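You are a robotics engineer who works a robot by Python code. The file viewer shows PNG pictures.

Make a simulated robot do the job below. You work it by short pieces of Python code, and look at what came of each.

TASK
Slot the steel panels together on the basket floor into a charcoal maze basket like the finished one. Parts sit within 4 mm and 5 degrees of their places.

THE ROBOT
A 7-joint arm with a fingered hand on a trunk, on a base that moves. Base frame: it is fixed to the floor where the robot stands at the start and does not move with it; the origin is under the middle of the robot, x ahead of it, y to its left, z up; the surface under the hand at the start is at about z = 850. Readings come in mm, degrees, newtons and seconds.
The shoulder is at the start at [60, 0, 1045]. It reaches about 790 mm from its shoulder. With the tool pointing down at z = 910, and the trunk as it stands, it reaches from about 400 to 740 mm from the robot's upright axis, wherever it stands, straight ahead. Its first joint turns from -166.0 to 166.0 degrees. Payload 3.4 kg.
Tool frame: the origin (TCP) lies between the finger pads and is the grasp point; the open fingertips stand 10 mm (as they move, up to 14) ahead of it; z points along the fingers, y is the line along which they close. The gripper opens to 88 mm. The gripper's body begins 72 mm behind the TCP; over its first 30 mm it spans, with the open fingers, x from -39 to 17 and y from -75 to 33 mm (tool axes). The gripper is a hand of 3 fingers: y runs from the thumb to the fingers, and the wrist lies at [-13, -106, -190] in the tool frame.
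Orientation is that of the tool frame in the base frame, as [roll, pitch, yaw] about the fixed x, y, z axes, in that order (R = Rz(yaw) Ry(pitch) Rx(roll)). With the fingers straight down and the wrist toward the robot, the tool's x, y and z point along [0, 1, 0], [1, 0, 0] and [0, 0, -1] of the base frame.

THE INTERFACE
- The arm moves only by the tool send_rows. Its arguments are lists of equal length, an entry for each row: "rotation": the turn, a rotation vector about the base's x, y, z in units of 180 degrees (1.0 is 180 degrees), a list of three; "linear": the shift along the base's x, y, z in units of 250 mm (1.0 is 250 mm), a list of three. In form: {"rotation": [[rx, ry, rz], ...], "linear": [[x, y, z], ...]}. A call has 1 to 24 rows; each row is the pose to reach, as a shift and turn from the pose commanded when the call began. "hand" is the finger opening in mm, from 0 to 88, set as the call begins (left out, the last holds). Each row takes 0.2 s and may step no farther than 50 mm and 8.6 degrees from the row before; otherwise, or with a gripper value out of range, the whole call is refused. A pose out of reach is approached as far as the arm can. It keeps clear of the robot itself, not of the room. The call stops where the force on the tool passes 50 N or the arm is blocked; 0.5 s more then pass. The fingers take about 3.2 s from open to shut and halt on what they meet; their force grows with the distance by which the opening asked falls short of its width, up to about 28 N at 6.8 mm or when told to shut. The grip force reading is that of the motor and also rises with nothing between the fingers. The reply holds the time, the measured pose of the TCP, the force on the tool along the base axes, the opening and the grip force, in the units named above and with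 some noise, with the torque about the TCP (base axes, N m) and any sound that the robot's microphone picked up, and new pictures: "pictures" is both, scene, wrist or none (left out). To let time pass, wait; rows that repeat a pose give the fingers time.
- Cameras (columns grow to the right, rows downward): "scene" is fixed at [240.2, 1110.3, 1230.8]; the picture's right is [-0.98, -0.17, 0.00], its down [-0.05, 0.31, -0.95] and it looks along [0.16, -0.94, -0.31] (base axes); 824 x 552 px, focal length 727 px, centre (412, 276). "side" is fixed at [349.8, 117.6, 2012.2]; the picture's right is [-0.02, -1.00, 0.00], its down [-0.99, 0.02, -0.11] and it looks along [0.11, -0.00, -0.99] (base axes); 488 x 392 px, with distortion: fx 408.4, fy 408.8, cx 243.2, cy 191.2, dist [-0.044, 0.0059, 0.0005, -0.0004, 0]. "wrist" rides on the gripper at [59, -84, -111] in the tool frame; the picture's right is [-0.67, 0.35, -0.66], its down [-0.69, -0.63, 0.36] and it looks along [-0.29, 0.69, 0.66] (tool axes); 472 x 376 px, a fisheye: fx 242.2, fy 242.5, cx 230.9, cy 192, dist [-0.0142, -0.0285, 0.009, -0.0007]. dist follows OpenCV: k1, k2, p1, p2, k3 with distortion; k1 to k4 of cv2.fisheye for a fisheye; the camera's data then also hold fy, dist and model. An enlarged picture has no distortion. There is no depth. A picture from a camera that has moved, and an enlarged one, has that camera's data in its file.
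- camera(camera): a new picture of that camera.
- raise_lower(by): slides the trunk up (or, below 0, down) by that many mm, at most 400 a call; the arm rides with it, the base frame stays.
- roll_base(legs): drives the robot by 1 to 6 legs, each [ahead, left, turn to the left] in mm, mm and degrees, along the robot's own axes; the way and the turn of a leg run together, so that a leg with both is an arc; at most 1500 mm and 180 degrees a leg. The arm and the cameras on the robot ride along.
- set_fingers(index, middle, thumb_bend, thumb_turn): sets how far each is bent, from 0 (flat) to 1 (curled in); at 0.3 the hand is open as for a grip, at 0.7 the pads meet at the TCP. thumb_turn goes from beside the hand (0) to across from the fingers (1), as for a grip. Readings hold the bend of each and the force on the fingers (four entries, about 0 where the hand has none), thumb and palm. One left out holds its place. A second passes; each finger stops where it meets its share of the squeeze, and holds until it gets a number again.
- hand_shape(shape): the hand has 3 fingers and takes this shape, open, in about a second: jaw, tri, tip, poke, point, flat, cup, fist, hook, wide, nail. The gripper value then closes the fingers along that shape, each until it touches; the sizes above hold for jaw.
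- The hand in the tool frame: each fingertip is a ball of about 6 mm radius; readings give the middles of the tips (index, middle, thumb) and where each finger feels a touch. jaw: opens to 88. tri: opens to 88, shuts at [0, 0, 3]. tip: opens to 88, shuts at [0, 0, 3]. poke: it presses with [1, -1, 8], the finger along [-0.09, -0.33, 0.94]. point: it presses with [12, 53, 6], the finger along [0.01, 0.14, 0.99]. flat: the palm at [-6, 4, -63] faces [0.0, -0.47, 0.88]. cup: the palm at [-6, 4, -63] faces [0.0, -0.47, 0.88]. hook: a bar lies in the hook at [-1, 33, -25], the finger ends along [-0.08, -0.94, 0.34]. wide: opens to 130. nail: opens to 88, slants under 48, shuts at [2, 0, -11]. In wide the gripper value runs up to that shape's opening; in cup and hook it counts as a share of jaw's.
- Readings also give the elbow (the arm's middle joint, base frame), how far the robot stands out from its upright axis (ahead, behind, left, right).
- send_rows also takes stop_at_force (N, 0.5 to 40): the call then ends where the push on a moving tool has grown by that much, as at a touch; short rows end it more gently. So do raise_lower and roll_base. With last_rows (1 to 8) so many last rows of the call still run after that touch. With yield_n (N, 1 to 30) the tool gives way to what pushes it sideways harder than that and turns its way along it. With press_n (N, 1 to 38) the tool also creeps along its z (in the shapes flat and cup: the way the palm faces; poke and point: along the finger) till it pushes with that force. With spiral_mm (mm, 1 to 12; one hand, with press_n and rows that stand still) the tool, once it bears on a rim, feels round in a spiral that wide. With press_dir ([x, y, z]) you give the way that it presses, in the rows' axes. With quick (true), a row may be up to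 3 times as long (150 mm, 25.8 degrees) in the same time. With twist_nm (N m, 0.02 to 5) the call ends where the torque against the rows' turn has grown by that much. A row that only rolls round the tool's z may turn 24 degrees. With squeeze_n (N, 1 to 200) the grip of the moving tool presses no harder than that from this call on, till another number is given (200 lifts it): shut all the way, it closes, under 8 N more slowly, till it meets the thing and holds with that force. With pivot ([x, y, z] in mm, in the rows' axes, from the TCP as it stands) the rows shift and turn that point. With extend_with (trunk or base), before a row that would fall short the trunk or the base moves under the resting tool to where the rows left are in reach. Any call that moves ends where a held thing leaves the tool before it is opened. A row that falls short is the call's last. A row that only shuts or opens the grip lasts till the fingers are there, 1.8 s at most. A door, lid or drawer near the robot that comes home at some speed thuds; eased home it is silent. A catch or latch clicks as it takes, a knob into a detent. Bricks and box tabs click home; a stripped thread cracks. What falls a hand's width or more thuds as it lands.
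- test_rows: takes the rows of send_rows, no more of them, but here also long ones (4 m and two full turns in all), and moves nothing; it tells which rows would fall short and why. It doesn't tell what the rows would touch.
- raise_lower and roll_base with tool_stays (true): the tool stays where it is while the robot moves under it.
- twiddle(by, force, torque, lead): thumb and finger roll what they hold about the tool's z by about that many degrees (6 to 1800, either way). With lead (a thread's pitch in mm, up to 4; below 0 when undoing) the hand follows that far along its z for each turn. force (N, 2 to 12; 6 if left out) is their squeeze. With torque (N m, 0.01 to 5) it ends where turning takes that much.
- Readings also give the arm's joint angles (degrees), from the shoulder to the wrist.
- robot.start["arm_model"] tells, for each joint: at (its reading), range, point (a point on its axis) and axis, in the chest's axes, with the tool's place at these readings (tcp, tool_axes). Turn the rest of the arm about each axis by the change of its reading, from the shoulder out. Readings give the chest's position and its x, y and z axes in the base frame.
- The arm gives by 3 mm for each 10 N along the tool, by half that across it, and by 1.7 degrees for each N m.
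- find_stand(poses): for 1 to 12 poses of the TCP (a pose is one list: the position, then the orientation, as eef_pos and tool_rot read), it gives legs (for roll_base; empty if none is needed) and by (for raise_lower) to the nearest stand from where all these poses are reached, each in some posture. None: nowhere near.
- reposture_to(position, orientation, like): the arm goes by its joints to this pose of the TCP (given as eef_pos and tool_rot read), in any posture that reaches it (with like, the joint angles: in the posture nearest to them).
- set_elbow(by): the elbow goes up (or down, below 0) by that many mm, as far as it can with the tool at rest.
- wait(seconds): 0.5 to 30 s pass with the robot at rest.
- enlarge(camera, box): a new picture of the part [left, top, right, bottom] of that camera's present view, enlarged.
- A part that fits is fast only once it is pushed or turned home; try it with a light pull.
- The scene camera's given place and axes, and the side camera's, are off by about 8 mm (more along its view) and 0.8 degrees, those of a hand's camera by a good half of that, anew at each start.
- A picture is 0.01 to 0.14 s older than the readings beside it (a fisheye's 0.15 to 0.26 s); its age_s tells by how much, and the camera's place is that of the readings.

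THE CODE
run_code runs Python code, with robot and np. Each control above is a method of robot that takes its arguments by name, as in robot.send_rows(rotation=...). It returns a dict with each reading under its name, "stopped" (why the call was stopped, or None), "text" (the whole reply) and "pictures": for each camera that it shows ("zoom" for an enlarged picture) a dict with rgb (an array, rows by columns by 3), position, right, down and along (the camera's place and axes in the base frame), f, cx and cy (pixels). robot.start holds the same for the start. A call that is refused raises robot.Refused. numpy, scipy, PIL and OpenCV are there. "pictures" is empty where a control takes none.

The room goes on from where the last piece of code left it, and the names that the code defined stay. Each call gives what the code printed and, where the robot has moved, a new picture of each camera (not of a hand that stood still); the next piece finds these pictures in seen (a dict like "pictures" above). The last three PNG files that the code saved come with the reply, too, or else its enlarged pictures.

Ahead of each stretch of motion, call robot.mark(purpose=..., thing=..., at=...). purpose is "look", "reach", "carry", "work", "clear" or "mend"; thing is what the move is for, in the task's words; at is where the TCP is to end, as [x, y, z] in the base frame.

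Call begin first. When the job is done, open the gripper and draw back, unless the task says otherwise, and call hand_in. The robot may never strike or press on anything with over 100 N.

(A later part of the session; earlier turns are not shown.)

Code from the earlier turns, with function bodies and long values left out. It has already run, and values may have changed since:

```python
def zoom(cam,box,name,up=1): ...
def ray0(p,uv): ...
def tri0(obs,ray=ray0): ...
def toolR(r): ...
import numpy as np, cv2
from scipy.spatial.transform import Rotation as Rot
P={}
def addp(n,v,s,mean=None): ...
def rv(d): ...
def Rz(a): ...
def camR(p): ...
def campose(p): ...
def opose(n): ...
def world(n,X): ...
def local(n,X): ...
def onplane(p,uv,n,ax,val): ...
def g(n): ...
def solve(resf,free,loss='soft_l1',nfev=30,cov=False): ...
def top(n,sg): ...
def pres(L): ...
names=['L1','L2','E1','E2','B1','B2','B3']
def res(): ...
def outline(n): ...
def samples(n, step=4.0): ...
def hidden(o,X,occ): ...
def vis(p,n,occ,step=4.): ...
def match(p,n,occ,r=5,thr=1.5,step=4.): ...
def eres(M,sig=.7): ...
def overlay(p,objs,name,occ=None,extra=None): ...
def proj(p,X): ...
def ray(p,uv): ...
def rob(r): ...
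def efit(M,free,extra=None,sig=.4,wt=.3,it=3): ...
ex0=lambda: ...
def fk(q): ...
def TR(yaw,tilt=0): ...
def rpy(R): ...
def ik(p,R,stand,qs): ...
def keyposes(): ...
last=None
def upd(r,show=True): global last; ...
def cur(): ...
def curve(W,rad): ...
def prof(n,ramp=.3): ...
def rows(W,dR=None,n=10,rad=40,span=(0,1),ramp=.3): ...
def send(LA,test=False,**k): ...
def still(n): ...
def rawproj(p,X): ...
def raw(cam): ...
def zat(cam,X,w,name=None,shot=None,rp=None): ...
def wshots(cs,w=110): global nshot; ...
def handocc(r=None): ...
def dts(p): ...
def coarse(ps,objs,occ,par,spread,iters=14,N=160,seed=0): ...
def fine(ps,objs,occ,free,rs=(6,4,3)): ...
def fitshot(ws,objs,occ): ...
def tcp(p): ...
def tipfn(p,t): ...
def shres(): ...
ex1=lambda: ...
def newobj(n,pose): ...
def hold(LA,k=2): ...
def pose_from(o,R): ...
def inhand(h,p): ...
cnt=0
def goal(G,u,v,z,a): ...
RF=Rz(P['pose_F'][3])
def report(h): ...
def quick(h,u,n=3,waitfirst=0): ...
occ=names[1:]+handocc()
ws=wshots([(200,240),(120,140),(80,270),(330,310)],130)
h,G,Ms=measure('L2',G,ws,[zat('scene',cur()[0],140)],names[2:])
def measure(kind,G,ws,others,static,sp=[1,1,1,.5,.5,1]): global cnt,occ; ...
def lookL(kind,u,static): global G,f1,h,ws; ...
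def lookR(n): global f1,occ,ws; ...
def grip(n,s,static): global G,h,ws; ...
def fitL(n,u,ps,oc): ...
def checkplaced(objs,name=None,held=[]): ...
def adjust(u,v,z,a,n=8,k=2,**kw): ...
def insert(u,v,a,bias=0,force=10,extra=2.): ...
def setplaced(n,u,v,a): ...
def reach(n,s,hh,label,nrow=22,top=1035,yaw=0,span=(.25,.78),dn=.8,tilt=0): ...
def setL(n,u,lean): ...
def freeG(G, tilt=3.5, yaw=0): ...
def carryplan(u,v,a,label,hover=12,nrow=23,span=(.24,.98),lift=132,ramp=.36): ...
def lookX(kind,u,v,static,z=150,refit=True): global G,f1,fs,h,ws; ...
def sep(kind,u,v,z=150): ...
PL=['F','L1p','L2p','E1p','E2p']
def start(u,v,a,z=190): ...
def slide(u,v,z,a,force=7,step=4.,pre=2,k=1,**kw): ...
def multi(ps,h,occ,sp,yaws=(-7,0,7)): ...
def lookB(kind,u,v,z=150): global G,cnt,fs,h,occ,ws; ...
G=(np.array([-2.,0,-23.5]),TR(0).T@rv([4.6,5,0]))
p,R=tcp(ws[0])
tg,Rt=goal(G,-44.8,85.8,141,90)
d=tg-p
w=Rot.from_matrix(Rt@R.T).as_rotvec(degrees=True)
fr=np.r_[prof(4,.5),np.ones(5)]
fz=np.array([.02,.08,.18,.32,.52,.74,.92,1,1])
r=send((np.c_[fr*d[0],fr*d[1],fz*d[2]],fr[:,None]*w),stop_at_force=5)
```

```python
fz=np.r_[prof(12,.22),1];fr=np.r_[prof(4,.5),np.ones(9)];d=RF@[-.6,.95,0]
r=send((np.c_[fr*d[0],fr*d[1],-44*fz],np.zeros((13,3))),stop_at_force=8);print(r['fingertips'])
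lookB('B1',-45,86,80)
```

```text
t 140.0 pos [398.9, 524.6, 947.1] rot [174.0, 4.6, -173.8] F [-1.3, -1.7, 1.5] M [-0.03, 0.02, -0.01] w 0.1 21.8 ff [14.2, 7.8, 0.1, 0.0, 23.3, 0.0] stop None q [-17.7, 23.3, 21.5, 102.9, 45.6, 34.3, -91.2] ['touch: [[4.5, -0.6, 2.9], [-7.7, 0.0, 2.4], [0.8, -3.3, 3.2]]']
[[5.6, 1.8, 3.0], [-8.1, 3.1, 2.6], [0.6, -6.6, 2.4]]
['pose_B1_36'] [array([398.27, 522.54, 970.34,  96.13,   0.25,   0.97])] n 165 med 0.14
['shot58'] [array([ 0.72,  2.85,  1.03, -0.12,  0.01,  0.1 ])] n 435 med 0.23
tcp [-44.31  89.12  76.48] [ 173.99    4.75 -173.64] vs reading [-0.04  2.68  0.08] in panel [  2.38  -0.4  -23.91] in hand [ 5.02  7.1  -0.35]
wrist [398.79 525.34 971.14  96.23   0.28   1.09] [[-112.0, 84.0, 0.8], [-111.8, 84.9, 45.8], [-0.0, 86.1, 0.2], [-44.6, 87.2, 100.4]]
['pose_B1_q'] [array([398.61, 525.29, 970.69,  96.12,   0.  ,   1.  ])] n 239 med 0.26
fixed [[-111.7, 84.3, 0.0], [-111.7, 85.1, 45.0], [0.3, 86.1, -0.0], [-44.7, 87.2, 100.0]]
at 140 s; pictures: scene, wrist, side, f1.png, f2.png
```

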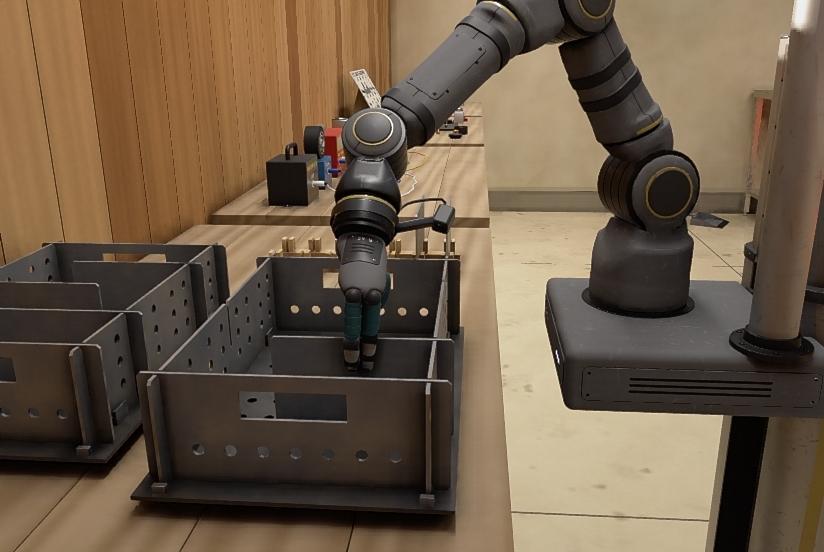

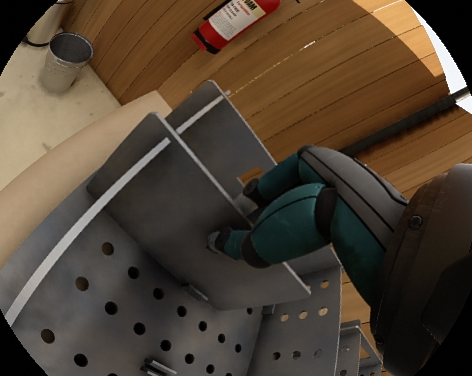

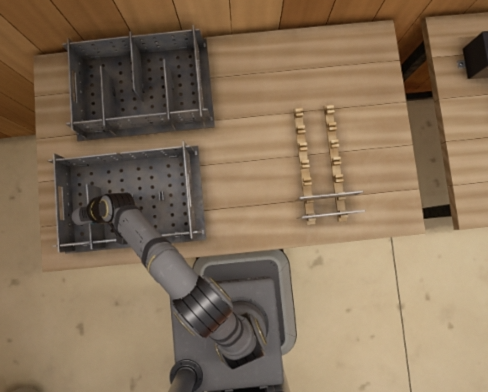

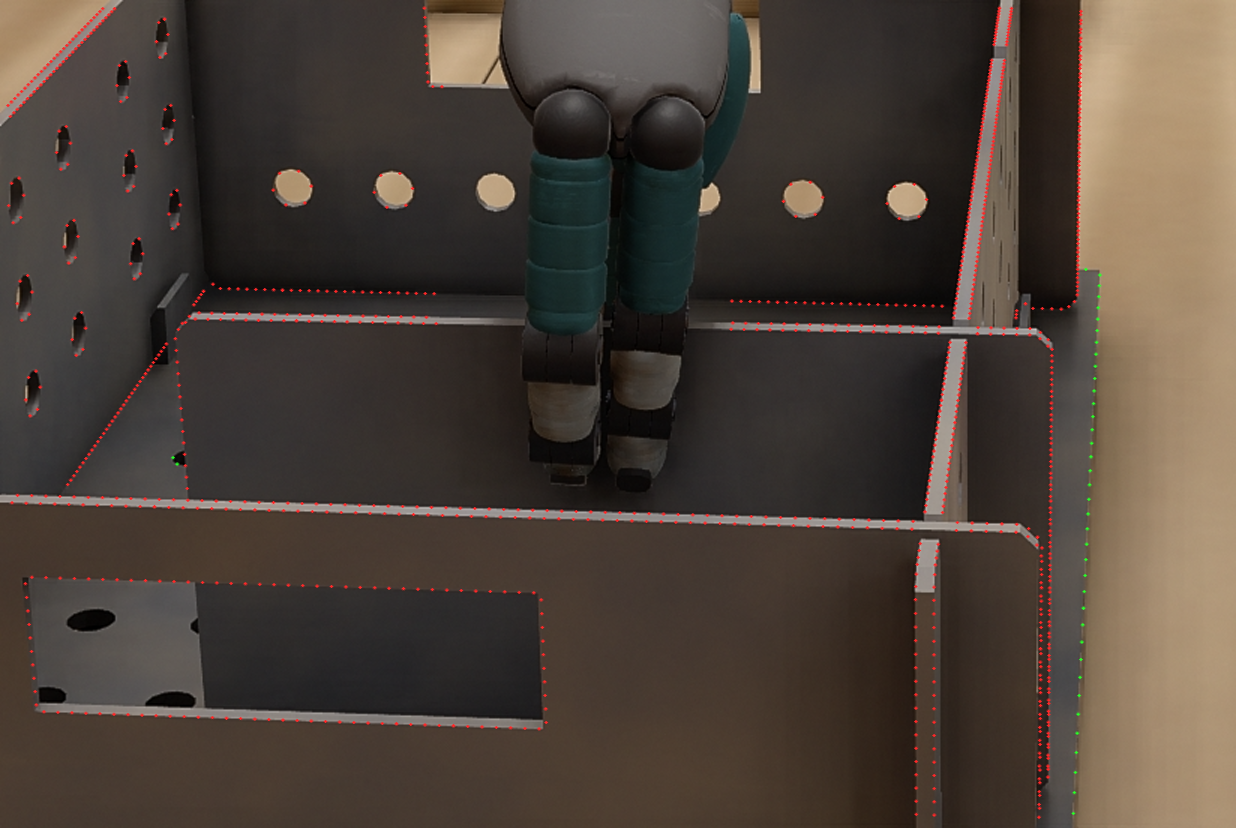

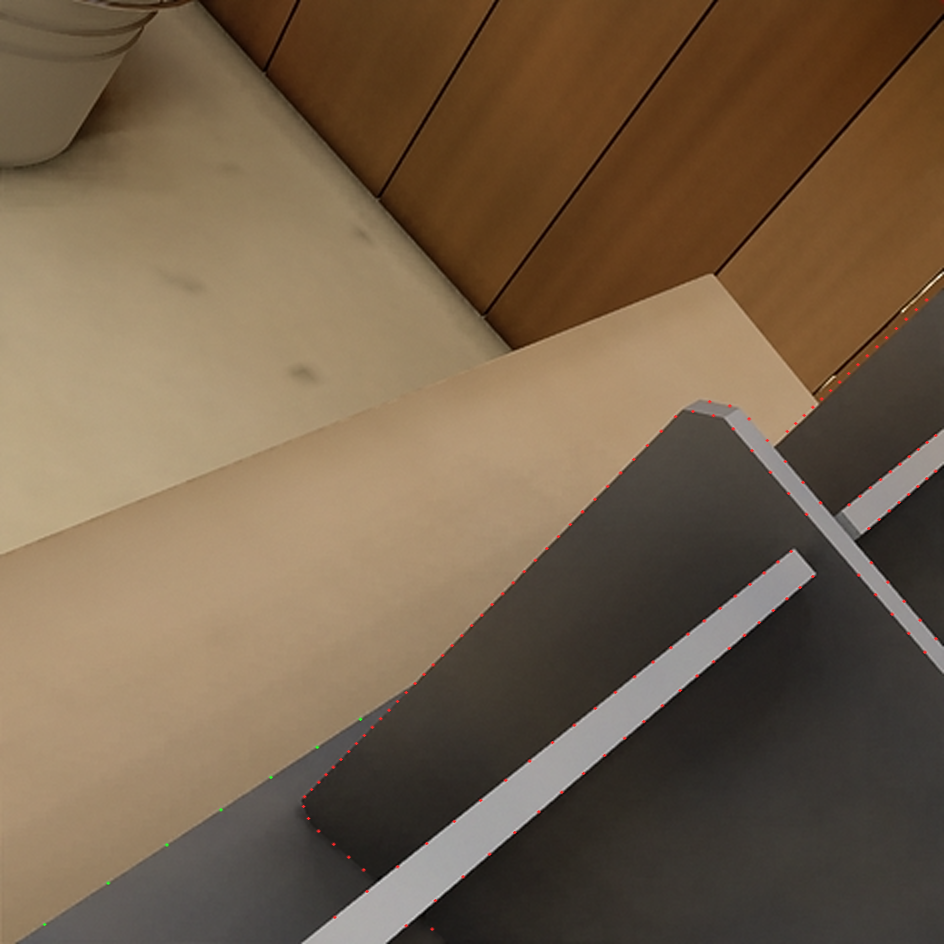

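```python
newobj('B1p',P['pose_B1_q']);PL=PL+['B1p']
robot.mark(purpose='clear',thing='first baffle',at=(cur()[0]+[0,0,70]).tolist())
r=send(still(1),hand=22,squeeze_n=200)
tg,LA=reach('B2',-1.3,-23,'second baffle',22,1030,span=(.16,.86),dn=.3)
t=send(LA,test=True)['text'];print(t);assert t.startswith('every') and r['gripper_width']>18
r=send(hold(LA,1))
lookR('B2')
```

```text
t 141.8 pos [398.4, 525.9, 946.1] rot [174.0, 4.6, -173.8] F [0.1, 0.0, 0.6] M [0.03, -0.01, -0.01] w 20.6 0.1 ff [0.0, 0.0, 0.1, 0.0, 0.0, 0.1] stop None q [-17.7, 23.3, 21.5, 102.8, 45.5, 34.3, -91.2] []
[[ -45.  -45.  -45.  -45.  -45.  -46.  -46.  -46.  -47.  -47.  -48.  -48.  -48.  -49.  -49.  -50.  -50.  -50.  -50.  -50.  -50.  -50.]
 [  88.   88.   88.   68.   31.  -11.  -55.  -99. -143. -187. -231. -275. -319. -363. -407. -451. -493. -529. -545. -545. -545. -545.]
 [  81.   96.  121.  145.  156.  159.  159.  159.  159.  159.  159.  159.  159.  159.  159.  159.  154.  140.  113.   89.   73.   68.]
 [  -0.   -0.   -0.   -0.   -1.   -5.  -11.  -18.  -26.  -34.  -42.  -49.  -57.  -65.  -73.  -80.  -86.  -90.  -91.  -91.  -91.  -91.]] 43.99060677387088 7.7748787009694444
every row is in reach
fingertips at the last pose, as now bent (base frame): [[465.0, -99.0, 934.0], [467.0, -113.0, 933.0], [432.0, -107.0, 934.0]]
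t 147.4 pos [449.5, -106.7, 936.7] rot [179.8, 0.3, 95.4] F [0.1, 0.5, -0.6] M [0.05, 0.02, 0.02] w 20.5 0.1 ff [0.0, 0.0, 0.1, 0.1, 0.0, 0.1] stop None q [32.4, 13.3, -22.0, 116.1, 56.4, 41.7, -93.8] []
['shot59'] [array([-0.58, -0.48,  0.23, -0.04, -0.05, -0.01])] n 408 med 0.25
[ 448.8  -105.58  936.74] [179.79   0.32  95.49] tcp in panel [[ -1.08  -2.84 -24.98]]
at 147 s; pictures: scene, wrist, side, f1.png
```

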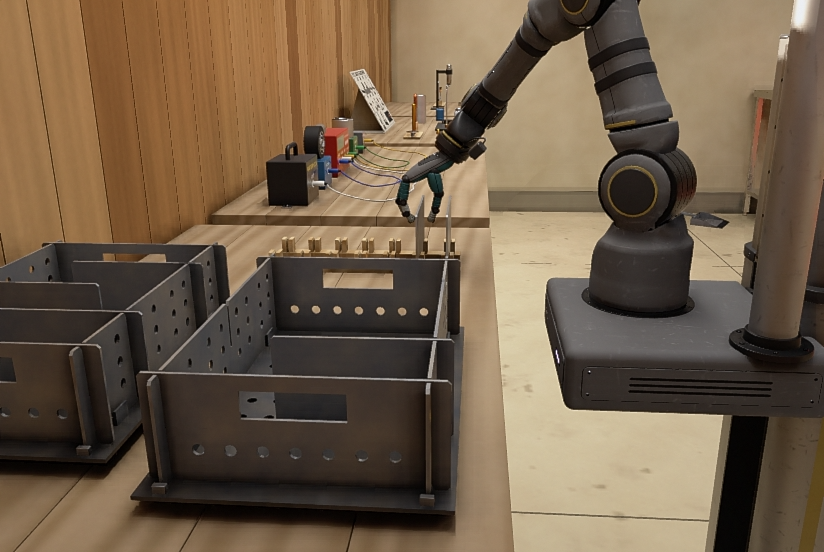

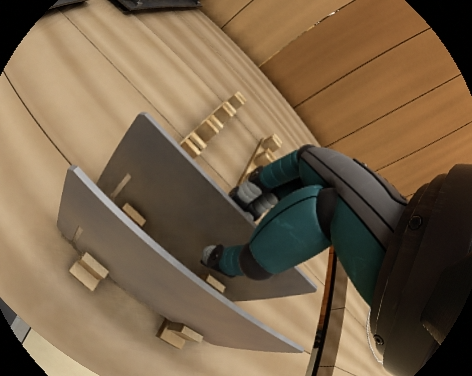

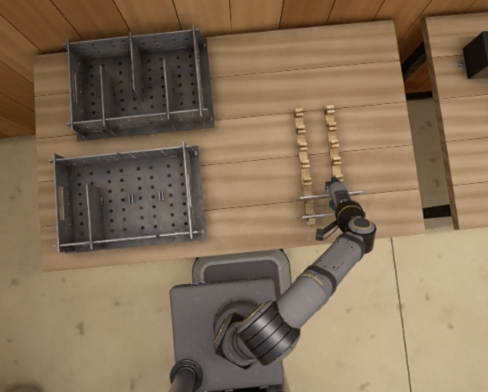

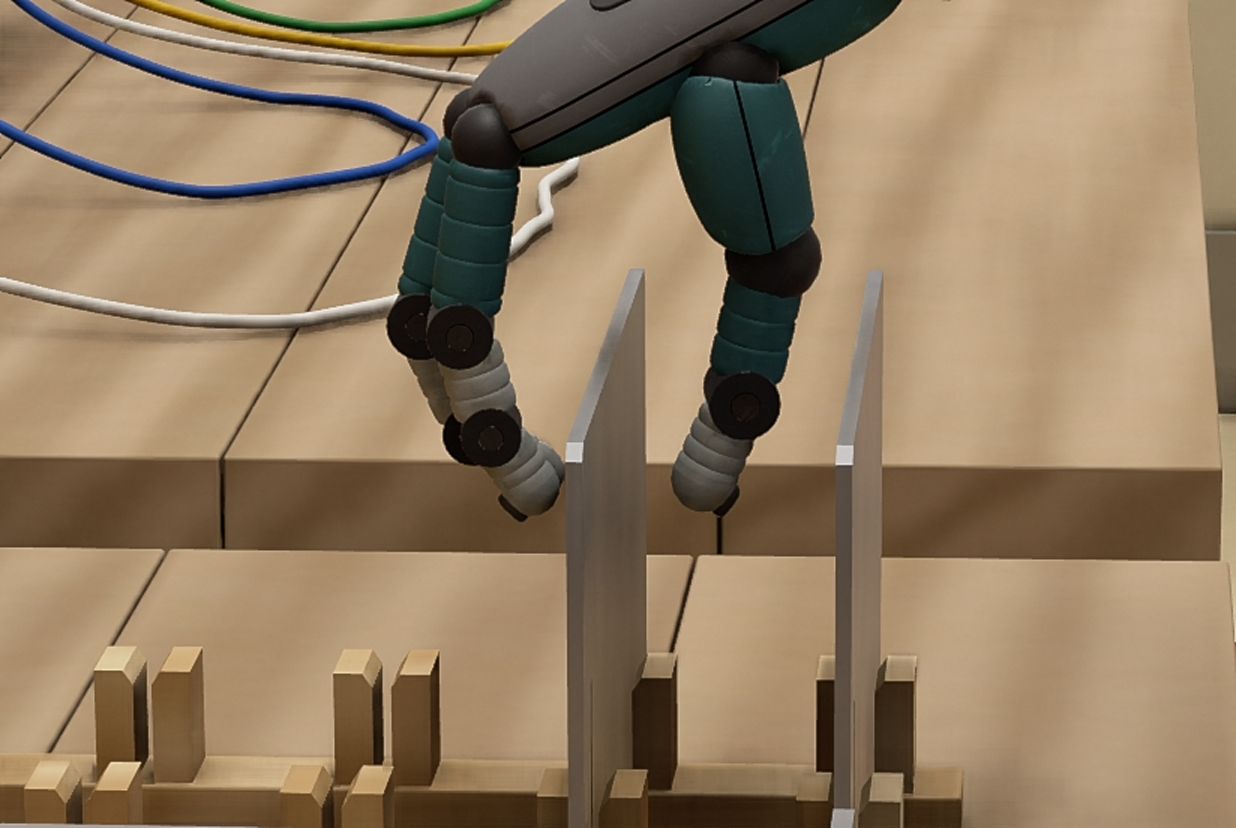

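```python
grip('B2',-1.0,names[6:])
assert last['grasp_force']>18 and last['finger forces'][4]>15
G=freeG(G,3.5)
LA=carryplan(-42.5,-86.2,90,'second baffle',hover=9,nrow=23,span=(.27,1),ramp=.36,lift=128)
assert send(LA,test=True)['text'].startswith('every')
r=send(LA);upd(robot.wait(seconds=.5));print(last['fingertips'])
lookB('B2',-45,-86)
```

```text
t 149.1 pos [450.5, -102.9, 934.7] rot [179.8, 0.3, 95.5] F [1.0, -0.7, 1.0] M [0.0, -0.04, 0.03] w 0.3 28.1 ff [15.9, 10.3, 0.1, 0.0, 25.7, 0.0] stop None q [32.2, 13.1, -21.8, 116.5, 56.6, 41.3, -93.9] ['touch: [[5.3, 0.6, 3.7], [-9.1, 0.9, 3.1], [-0.4, -2.6, 1.8]]']
[[5.5, 4.2, 2.6], [-8.8, 3.7, 2.7], [-0.8, -4.8, 2.5]]
['pose_B2_37'] [array([ 449.36, -105.02,  961.54,    5.17,   -0.01,   -0.07])] n 147 med 0.19
['shot60'] [array([-0.18,  2.05,  0.25,  0.02,  0.02,  0.06])] n 276 med 0.24
joint [ 449.2  -102.86  961.76    5.25    0.03   -0.03] [0.36, 0.2, 0.16, 0.11, 0.25, 0.35, 0.32, 0.27, 0.17]
tcp [ 450.07 -102.01  935.22] [179.77   0.34  95.52] vs reading [-0.43  0.89  0.52] tcp in panel [  0.93   0.75 -26.54]
in hand [ -0.92  -0.84 -26.54] [ 0.37  0.2  -0.28]
[[ -51.   -475.96   -8.81]
 [ -50.86 -587.96   -8.84]
 [ -50.97 -542.99   91.17]]
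[[ -50.  -50.  -50.  -50.  -50.  -50.  -50.  -49.  -49.  -48.  -48.  -47.  -47.  -46.  -46.  -45.  -45.  -44.  -44.  -44.  -43.  -43.  -43.  -43.]
 [-542. -542. -542. -542. -542. -542. -524. -491. -457. -423. -389. -355. -321. -287. -253. -219. -187. -158. -132. -111.  -97.  -88.  -85.  -85.]
 [  68.   77.   93.  114.  140.  169.  193.  198.  199.  199.  199.  199.  199.  199.  199.  199.  199.  198.  196.  192.  188.  184.  183.  183.]
 [   0.    0.    0.    0.    0.    0.    1.    4.    8.   13.   20.   27.   34.   41.   48.   56.   63.   70.   76.   82.   86.   89.   90.   90.]] 34.05019010119099 7.134765630003877
every row is in reach
fingertips at the last pose, as now bent (base frame): [[411.0, 356.0, 1052.0], [425.0, 358.0, 1052.0], [417.0, 348.0, 1053.0]]
t 154.7 pos [417.8, 353.5, 1056.6] rot [176.7, -0.2, -174.9] F [-0.1, -0.6, -4.1] M [-0.02, 0.01, 0.01] w 0.3 28.2 ff [14.7, 10.3, 0.0, 0.1, 25.0, 0.1] stop None q [-7.5, 2.2, 4.5, 105.8, 42.6, 68.8, -92.8] ['touch: [[6.2, 1.2, 3.3], [-8.8, 1.3, 3.0], [-0.2, -1.3, 2.5]]']
t 155.2 pos [417.8, 353.5, 1056.6] rot [176.7, -0.2, -174.9] F [-0.7, -0.5, -3.6] M [-0.03, 0.01, 0.0] w 0.3 27.6 ff [15.2, 10.0, 0.0, 0.0, 25.0, 0.1] stop None q [-7.5, 2.2, 4.5, 105.8, 42.6, 68.8, -92.7] ['touch: [[6.1, 1.5, 3.3], [-10.3, 1.3, 3.4], [0.5, -1.7, 1.8]]']
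[[5.9, 4.0, 3.8], [-10.4, 3.5, 4.0], [-0.8, -4.8, 2.5]]
['pose_B2_38'] [array([ 419.4 ,  351.38, 1083.41,   93.16,    1.5 ,    1.44])] n 234 med 0.16
['shot61'] [array([ 0.02,  2.53, -0.2 ,  0.06,  0.05,  0.04])] n 954 med 0.34
tcp [-41.11 -85.03 186.31] [ 176.74   -0.22 -174.88] vs reading [-0.06  0.61  0.39] in panel [  0.81   0.81 -26.29] in hand [ 1.3   4.61 -1.96]
wrist [ 419.27  354.02 1083.26   93.2     1.55    1.38] [[-109.3, -85.3, 114.5], [-108.1, -84.2, 159.4], [2.6, -89.1, 111.4], [-39.6, -85.3, 212.6]]
['pose_B2_q'] [array([ 419.11,  354.13, 1083.21,   93.44,    1.6 ,    1.43])] n 352 med 0.35
fixed [[-109.6, -85.5, 114.5], [-108.3, -84.4, 159.4], [2.3, -88.9, 111.4], [-39.8, -85.1, 212.5]]
at 155 s; pictures: scene, wrist, side, f1.png, f2.png
```

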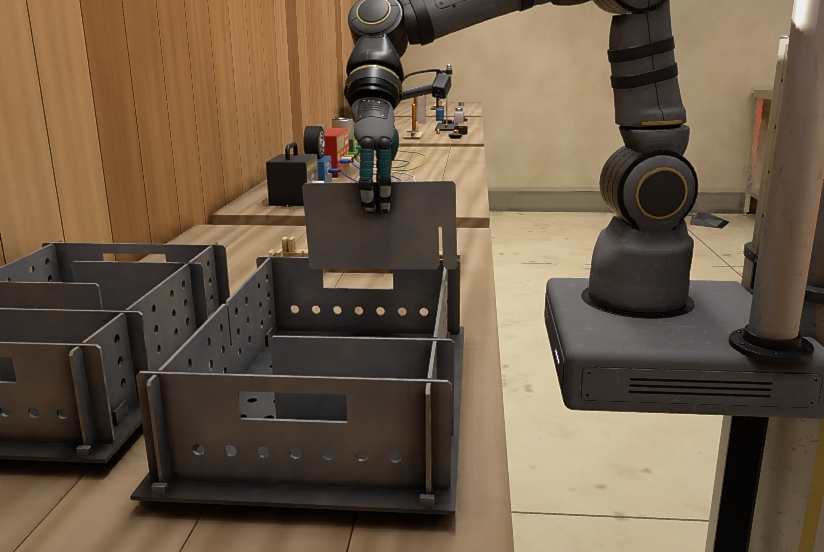

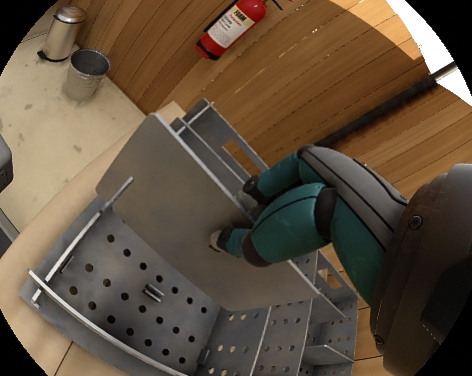

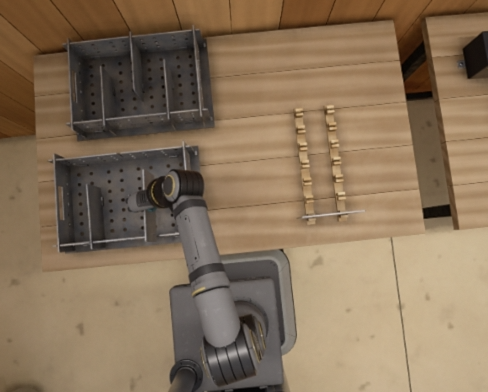

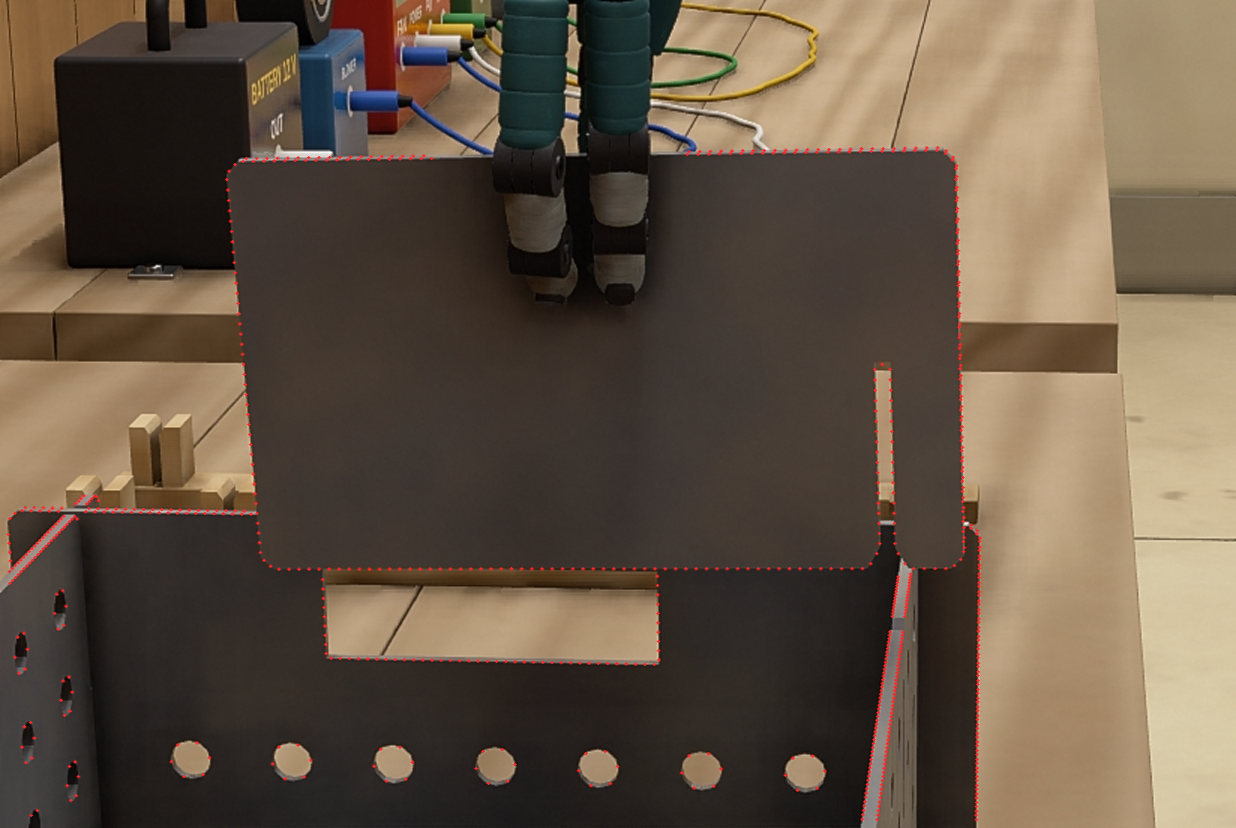

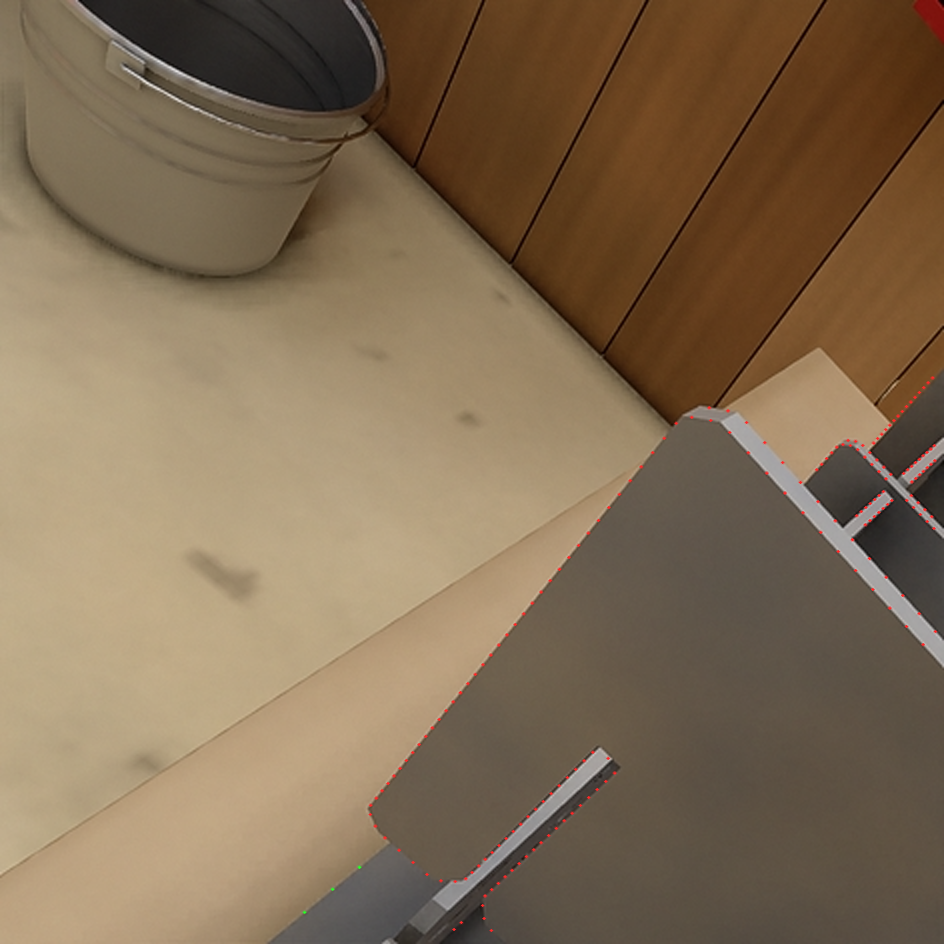

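```python
def down(u,v,z,a,n,nc=5,force=6,yawk=1.):
    p,R=tcp(ws[0]);tg,Rt=goal(G,u,v,z,a)
    d=tg-p;w=Rot.from_matrix(Rt@R.T).as_rotvec(degrees=True);w[2]*=yawk;print('move',d,w)
    fr=np.r_[prof(nc,.5),np.ones(n+1-nc)];fz=np.r_[prof(n,min(.5,4/n)),1]
    r=send((np.c_[fr*d[0],fr*d[1],fz*d[2]],fr[:,None]*w),stop_at_force=force);print(r['fingertips'])
down(-42.5,-86.3,159,90,15,yawk=.7)
lookB('B2',-45,-86,110)
```

```text
move [ -2.15  -0.66 -53.61] [ 1.49 -1.45  1.38]
t 158.6 pos [414.5, 352.5, 1000.1] rot [175.6, 1.2, -173.7] F [0.2, 0.0, -4.5] M [0.0, -0.01, 0.01] w 0.3 27.9 ff [15.0, 11.1, 0.0, 0.1, 26.4, 0.1] stop None q [-7.1, 4.8, 4.5, 114.0, 47.3, 61.2, -103.8] ['touch: [[6.3, 1.8, 2.7], [-9.8, 0.7, 3.6], [-0.3, -1.5, 1.8]]']
[[5.9, 4.0, 3.8], [-10.4, 3.5, 4.0], [-0.8, -4.8, 2.5]]
['pose_B2_39'] [array([ 415.44,  352.41, 1028.  ,   94.79,    0.86,    1.08])] n 190 med 0.12
['shot62'] [array([ 0.94,  1.39,  0.21, -0.02,  0.01,  0.05])] n 778 med 0.38
tcp [-43.85 -84.87 131.28] [ 175.48    1.27 -173.63] vs reading [0.5  1.53 1.85] in panel [  0.83   0.84 -26.21] in hand [ 2.1   5.62 -1.6 ]
wrist [ 416.27  353.82 1028.15   94.84    0.88    1.1 ] [[-111.1, -86.7, 58.5], [-110.4, -85.9, 103.5], [0.9, -87.4, 56.8], [-42.6, -85.2, 157.5]]
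['pose_B2_q'] [array([ 416.03,  353.94, 1027.39,   94.93,    0.89,    1.13])] n 328 med 0.29
fixed [[-111.4, -86.7, 57.8], [-110.7, -85.8, 102.8], [0.6, -87.2, 56.0], [-42.8, -85.0, 156.7]]
at 159 s; pictures: scene, wrist, side, f1.png, f2.png
```

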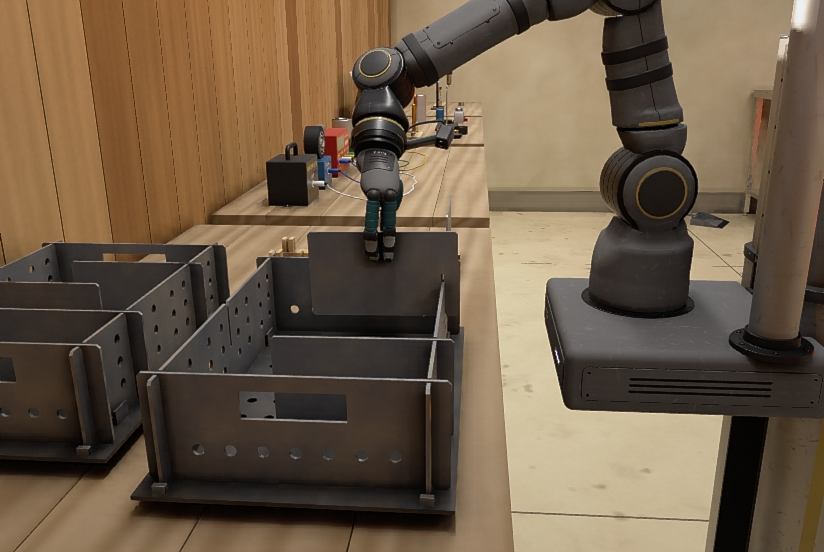

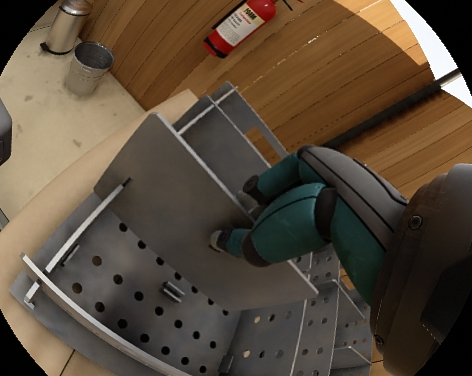

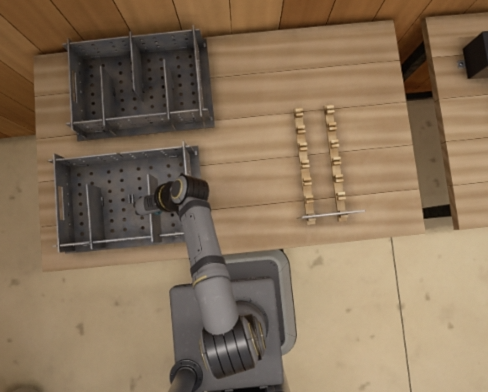

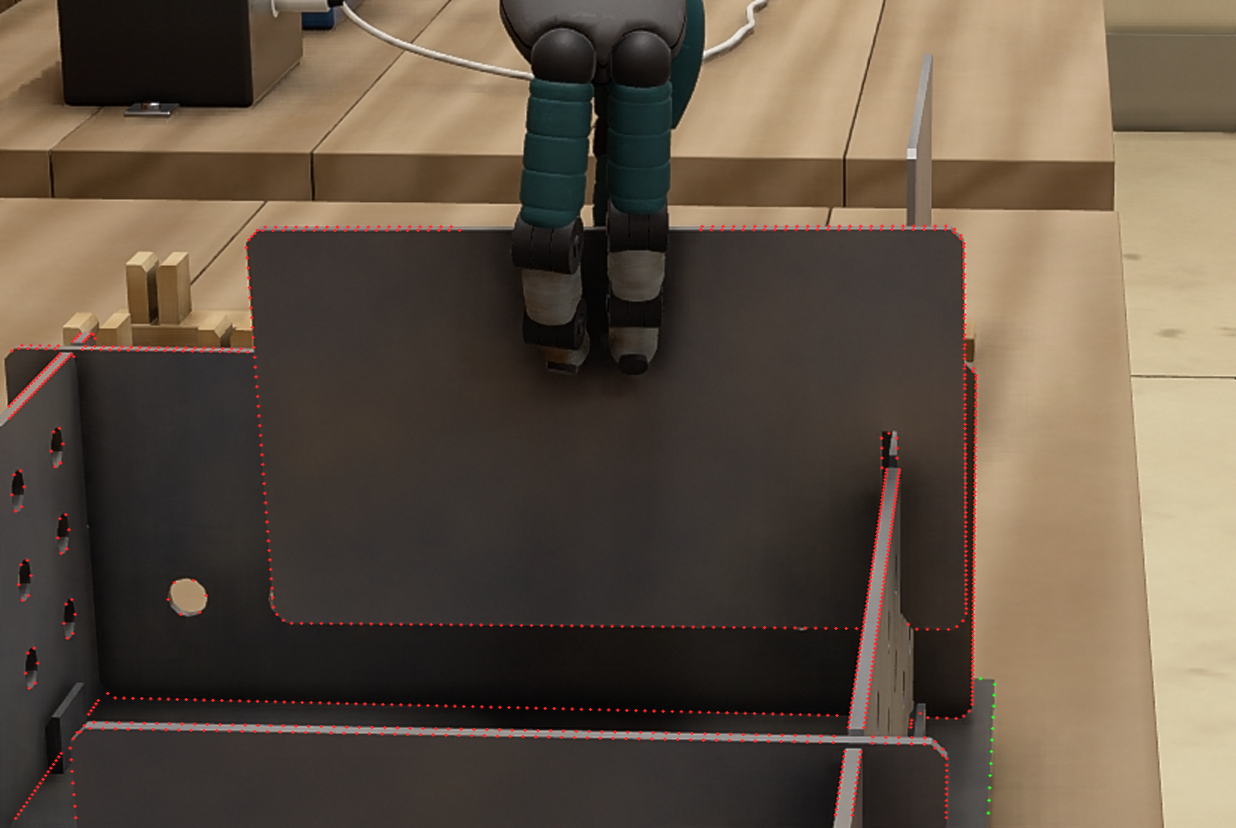

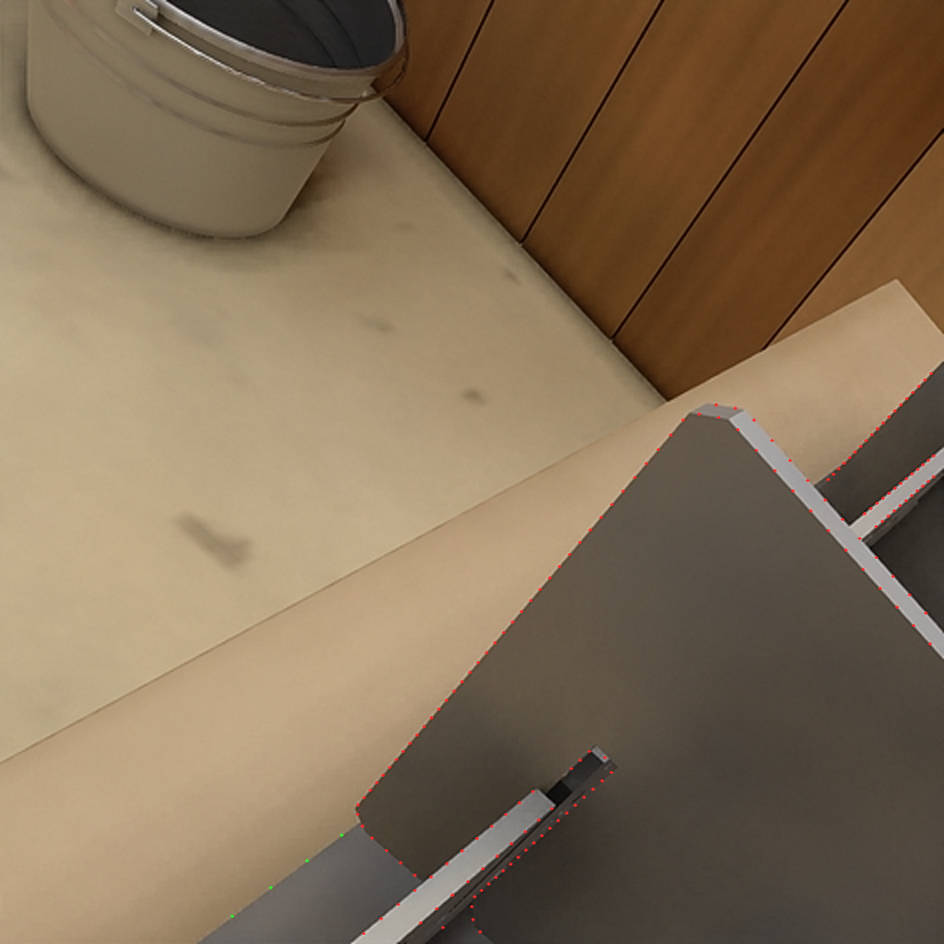

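```python
robot.mark(purpose='work',thing='second baffle',at=goal(G,-45,-86,100,90)[0].tolist())
down(-44.6,-86.1,98.5,90,17,nc=4,force=8)
lookB('B2',-45,-86,80)
```

```text
move [ -1.55  -0.54 -58.98] [ 1.17 -0.78  0.33]
t 162.4 pos [413.5, 350.8, 944.2] rot [174.4, 2.4, -173.2] F [-0.7, 0.4, 0.7] M [-0.01, 0.04, 0.02] w 0.3 27.9 ff [14.7, 12.7, 0.0, 0.0, 27.2, 0.1] stop None q [-6.2, 10.3, 4.9, 119.5, 53.5, 54.4, -115.9] ['touch: [[6.0, 1.2, 3.6], [-10.0, 0.3, 3.0], [0.0, -2.1, 2.1]]']
[[5.9, 4.0, 3.8], [-10.5, 4.0, 3.3], [-0.8, -4.8, 2.5]]
['pose_B2_40'] [array([413.86, 349.48, 970.1 ,  94.71,  -0.03,  -0.84])] n 154 med 0.13
['shot63'] [array([ 0.96,  2.05,  0.72, -0.  ,  0.07,  0.04])] n 588 med 0.39
tcp [-45.06 -85.98  73.58] [ 174.32    2.3  -173.1 ] vs reading [0.39 2.03 0.06] in panel [  0.93   0.62 -26.5 ] in hand [ 2.22  4.87 -2.27]
wrist [414.64 351.56 970.74  94.76   0.04  -0.85] [[-111.5, -85.4, 0.1], [-111.5, -86.0, 45.1], [0.5, -86.2, 0.0], [-44.4, -87.3, 100.1]]
['pose_B2_q'] [array([414.49, 351.52, 970.69,  94.71,  -0.01,  -0.82])] n 241 med 0.25
fixed [[-111.6, -85.4, 0.0], [-111.6, -86.0, 45.0], [0.4, -86.3, 0.0], [-44.6, -87.3, 100.0]]
at 162 s; pictures: scene, wrist, side, f1.png, f2.png
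```

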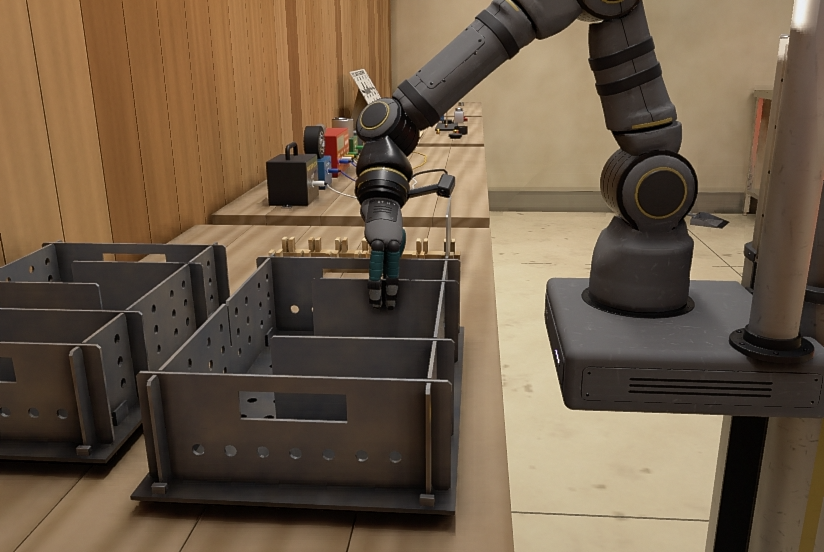

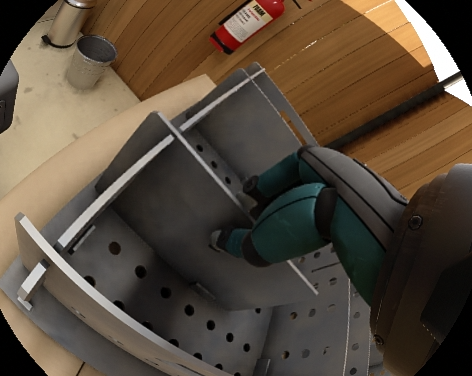

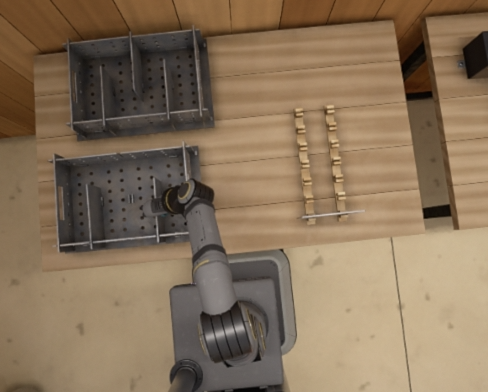

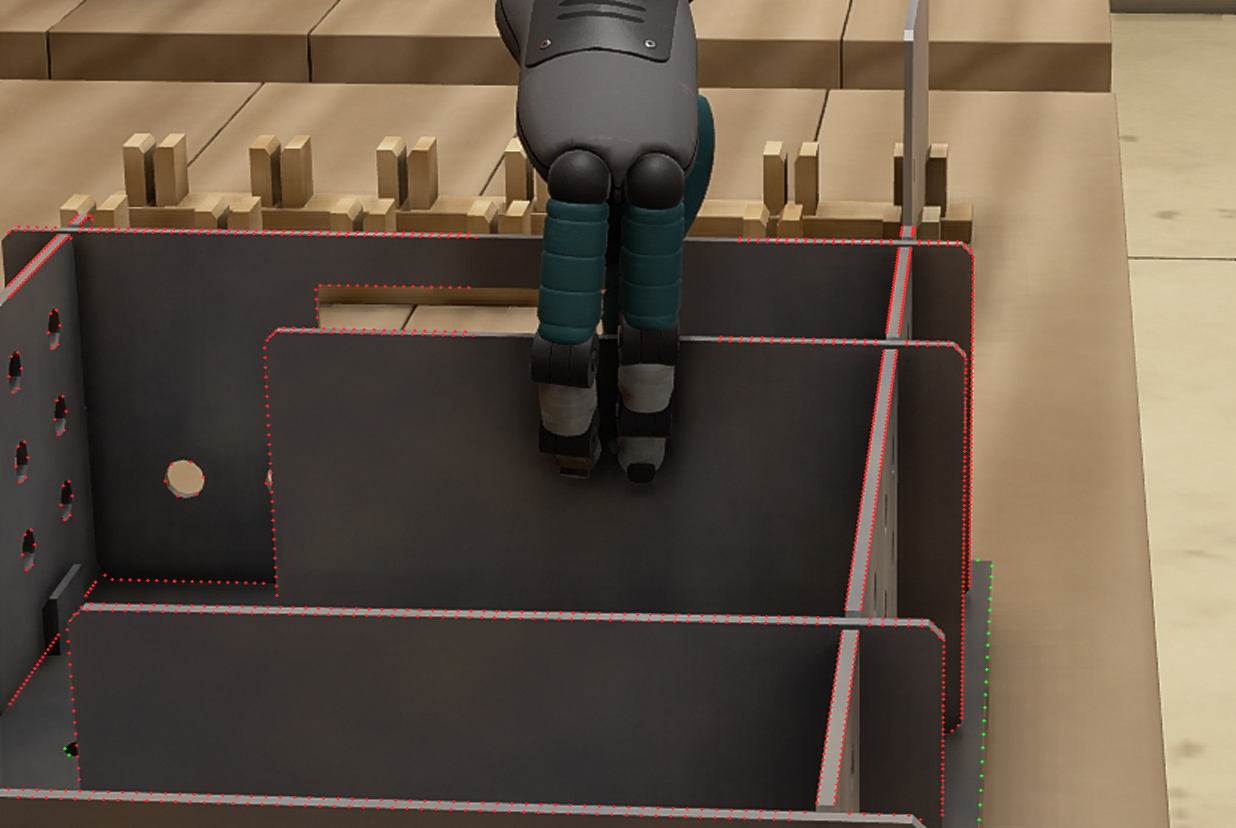

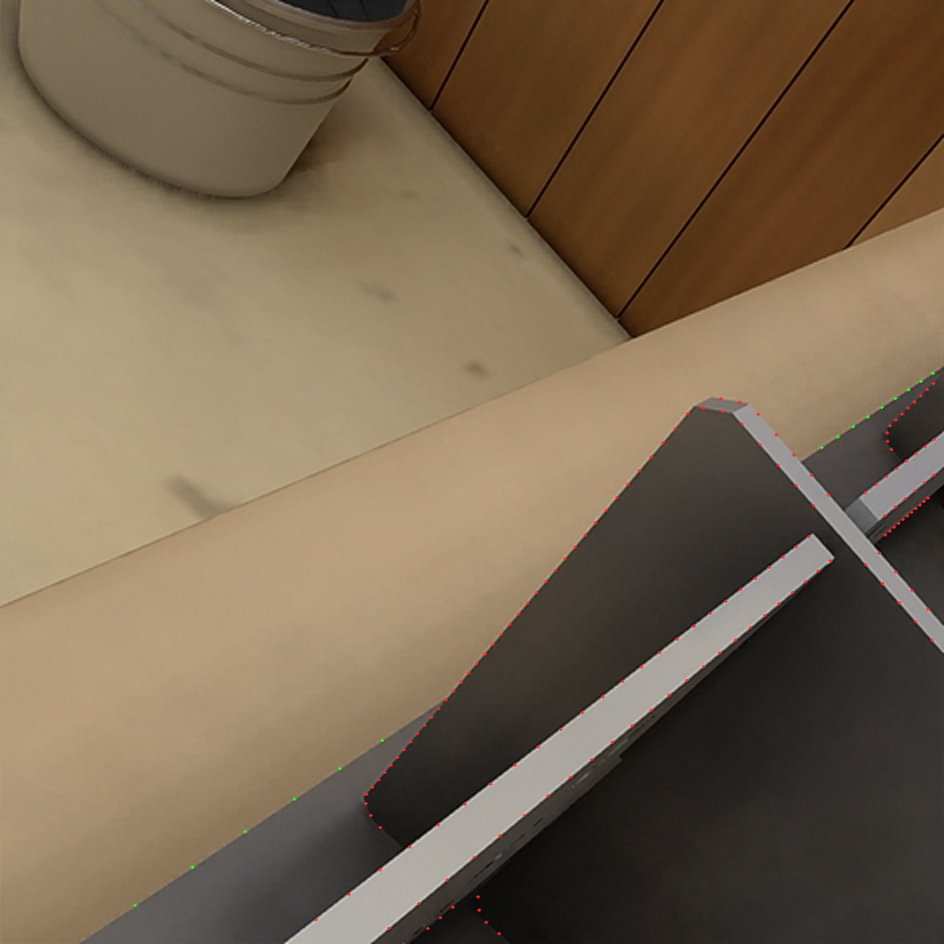

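```python
newobj('B2p',P['pose_B2_q']);PL=PL+['B2p']
robot.mark(purpose='clear',thing='second baffle',at=(cur()[0]+[0,0,70]).tolist())
r=send(still(1),hand=22)
tg,LA=reach('B3',-1.0,-23,'middle baffle',22,1030,span=(.14,.86),dn=.8)
t=send(LA,test=True)['text'];print(t);assert t.startswith('every') and r['gripper_width']>18
r=send(hold(LA,2))
lookR('B3')
for dl in (150,220,280,340):
    st=np.r_[np.array([47.4,130,1046])+Rz(5.1)@[0,dl,0],5.1]
    for dz in (200,75):
        q,e=ik(world('F',[45,0,dz])[0],Rz(-90)@Rz(5.2)@rv([0,-4.5,0])@TR(0),st,np.array([-30,30,-20,70,-20,80,110.]))
        print(dl,dz,q.round(),round(e,1))
```

```text
t 164.4 pos [413.1, 350.3, 944.1] rot [174.4, 2.4, -173.2] F [-0.7, -0.8, 0.1] M [-0.01, 0.02, -0.02] w 20.4 0.1 ff [0.1, 0.1, 0.0, 0.1, 0.1, 0.0] stop None q [-6.2, 10.1, 4.9, 119.7, 53.4, 54.3, -115.9] []
[[ -46.  -46.  -46.  -47.  -49.  -53.  -57.  -61.  -65.  -69.  -73.  -77.  -81.  -85.  -89.  -93.  -97.  -99. -100. -100. -100. -100.]
 [ -88.  -88.  -88.  -93. -117. -149. -183. -216. -250. -284. -318. -352. -385. -419. -453. -487. -518. -540. -545. -545. -545. -545.]
 [  77.   89.  108.  133.  149.  157.  159.  159.  159.  159.  159.  159.  159.  159.  159.  156.  147.  128.  103.   84.   72.   68.]
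 [  -0.   -0.   -0.   -1.   -5.  -10.  -17.  -24.  -31.  -38.  -46.  -53.  -60.  -68.  -75.  -82.  -87.  -90.  -92.  -92.  -92.  -92.]] 34.044606939511695 7.320415430181865
every row is in reach
fingertips at the last pose, as now bent (base frame): [[417.0, -101.0, 934.0], [419.0, -116.0, 934.0], [384.0, -109.0, 935.0]]
t 170.0 pos [402.3, -108.2, 937.6] rot [179.7, -0.1, 95.4] F [-1.0, 0.8, 0.2] M [-0.01, 0.0, 0.0] w 21.6 0.0 ff [0.1, 0.0, 0.1, 0.0, 0.0, 0.1] stop None q [30.6, 8.0, -30.1, 122.9, 56.1, 44.7, -99.6] []
['shot64'] [array([ 0.62, -0.75,  0.38,  0.  , -0.03,  0.09])] n 198 med 0.17
[ 400.91 -107.62  937.79] [179.65  -0.07  95.38] tcp in panel [[  1.    -0.48 -23.94]]
150 200 [-44.  31. -19.  68. -28. 102. 114.] 0.0
150 75 [-44.  37. -18.  82. -26.  85. 125.] 0.0
220 200 [-39.  22. -20.  79. -31.  94. 111.] 0.0
220 75 [-39.  30. -20.  93. -29.  77. 122.] 0.0
280 200 [-34.  18. -22.  86. -34.  88. 107.] 0.0
280 75 [-35.  26. -23.  99. -32.  71. 118.] 0.0
340 200 [-29.  15. -25.  90. -35.  82. 101.] 0.0
340 75 [-30.  24. -26. 102. -35.  65. 113.] 0.0
at 170 s; pictures: scene, wrist, side, f1.png
```

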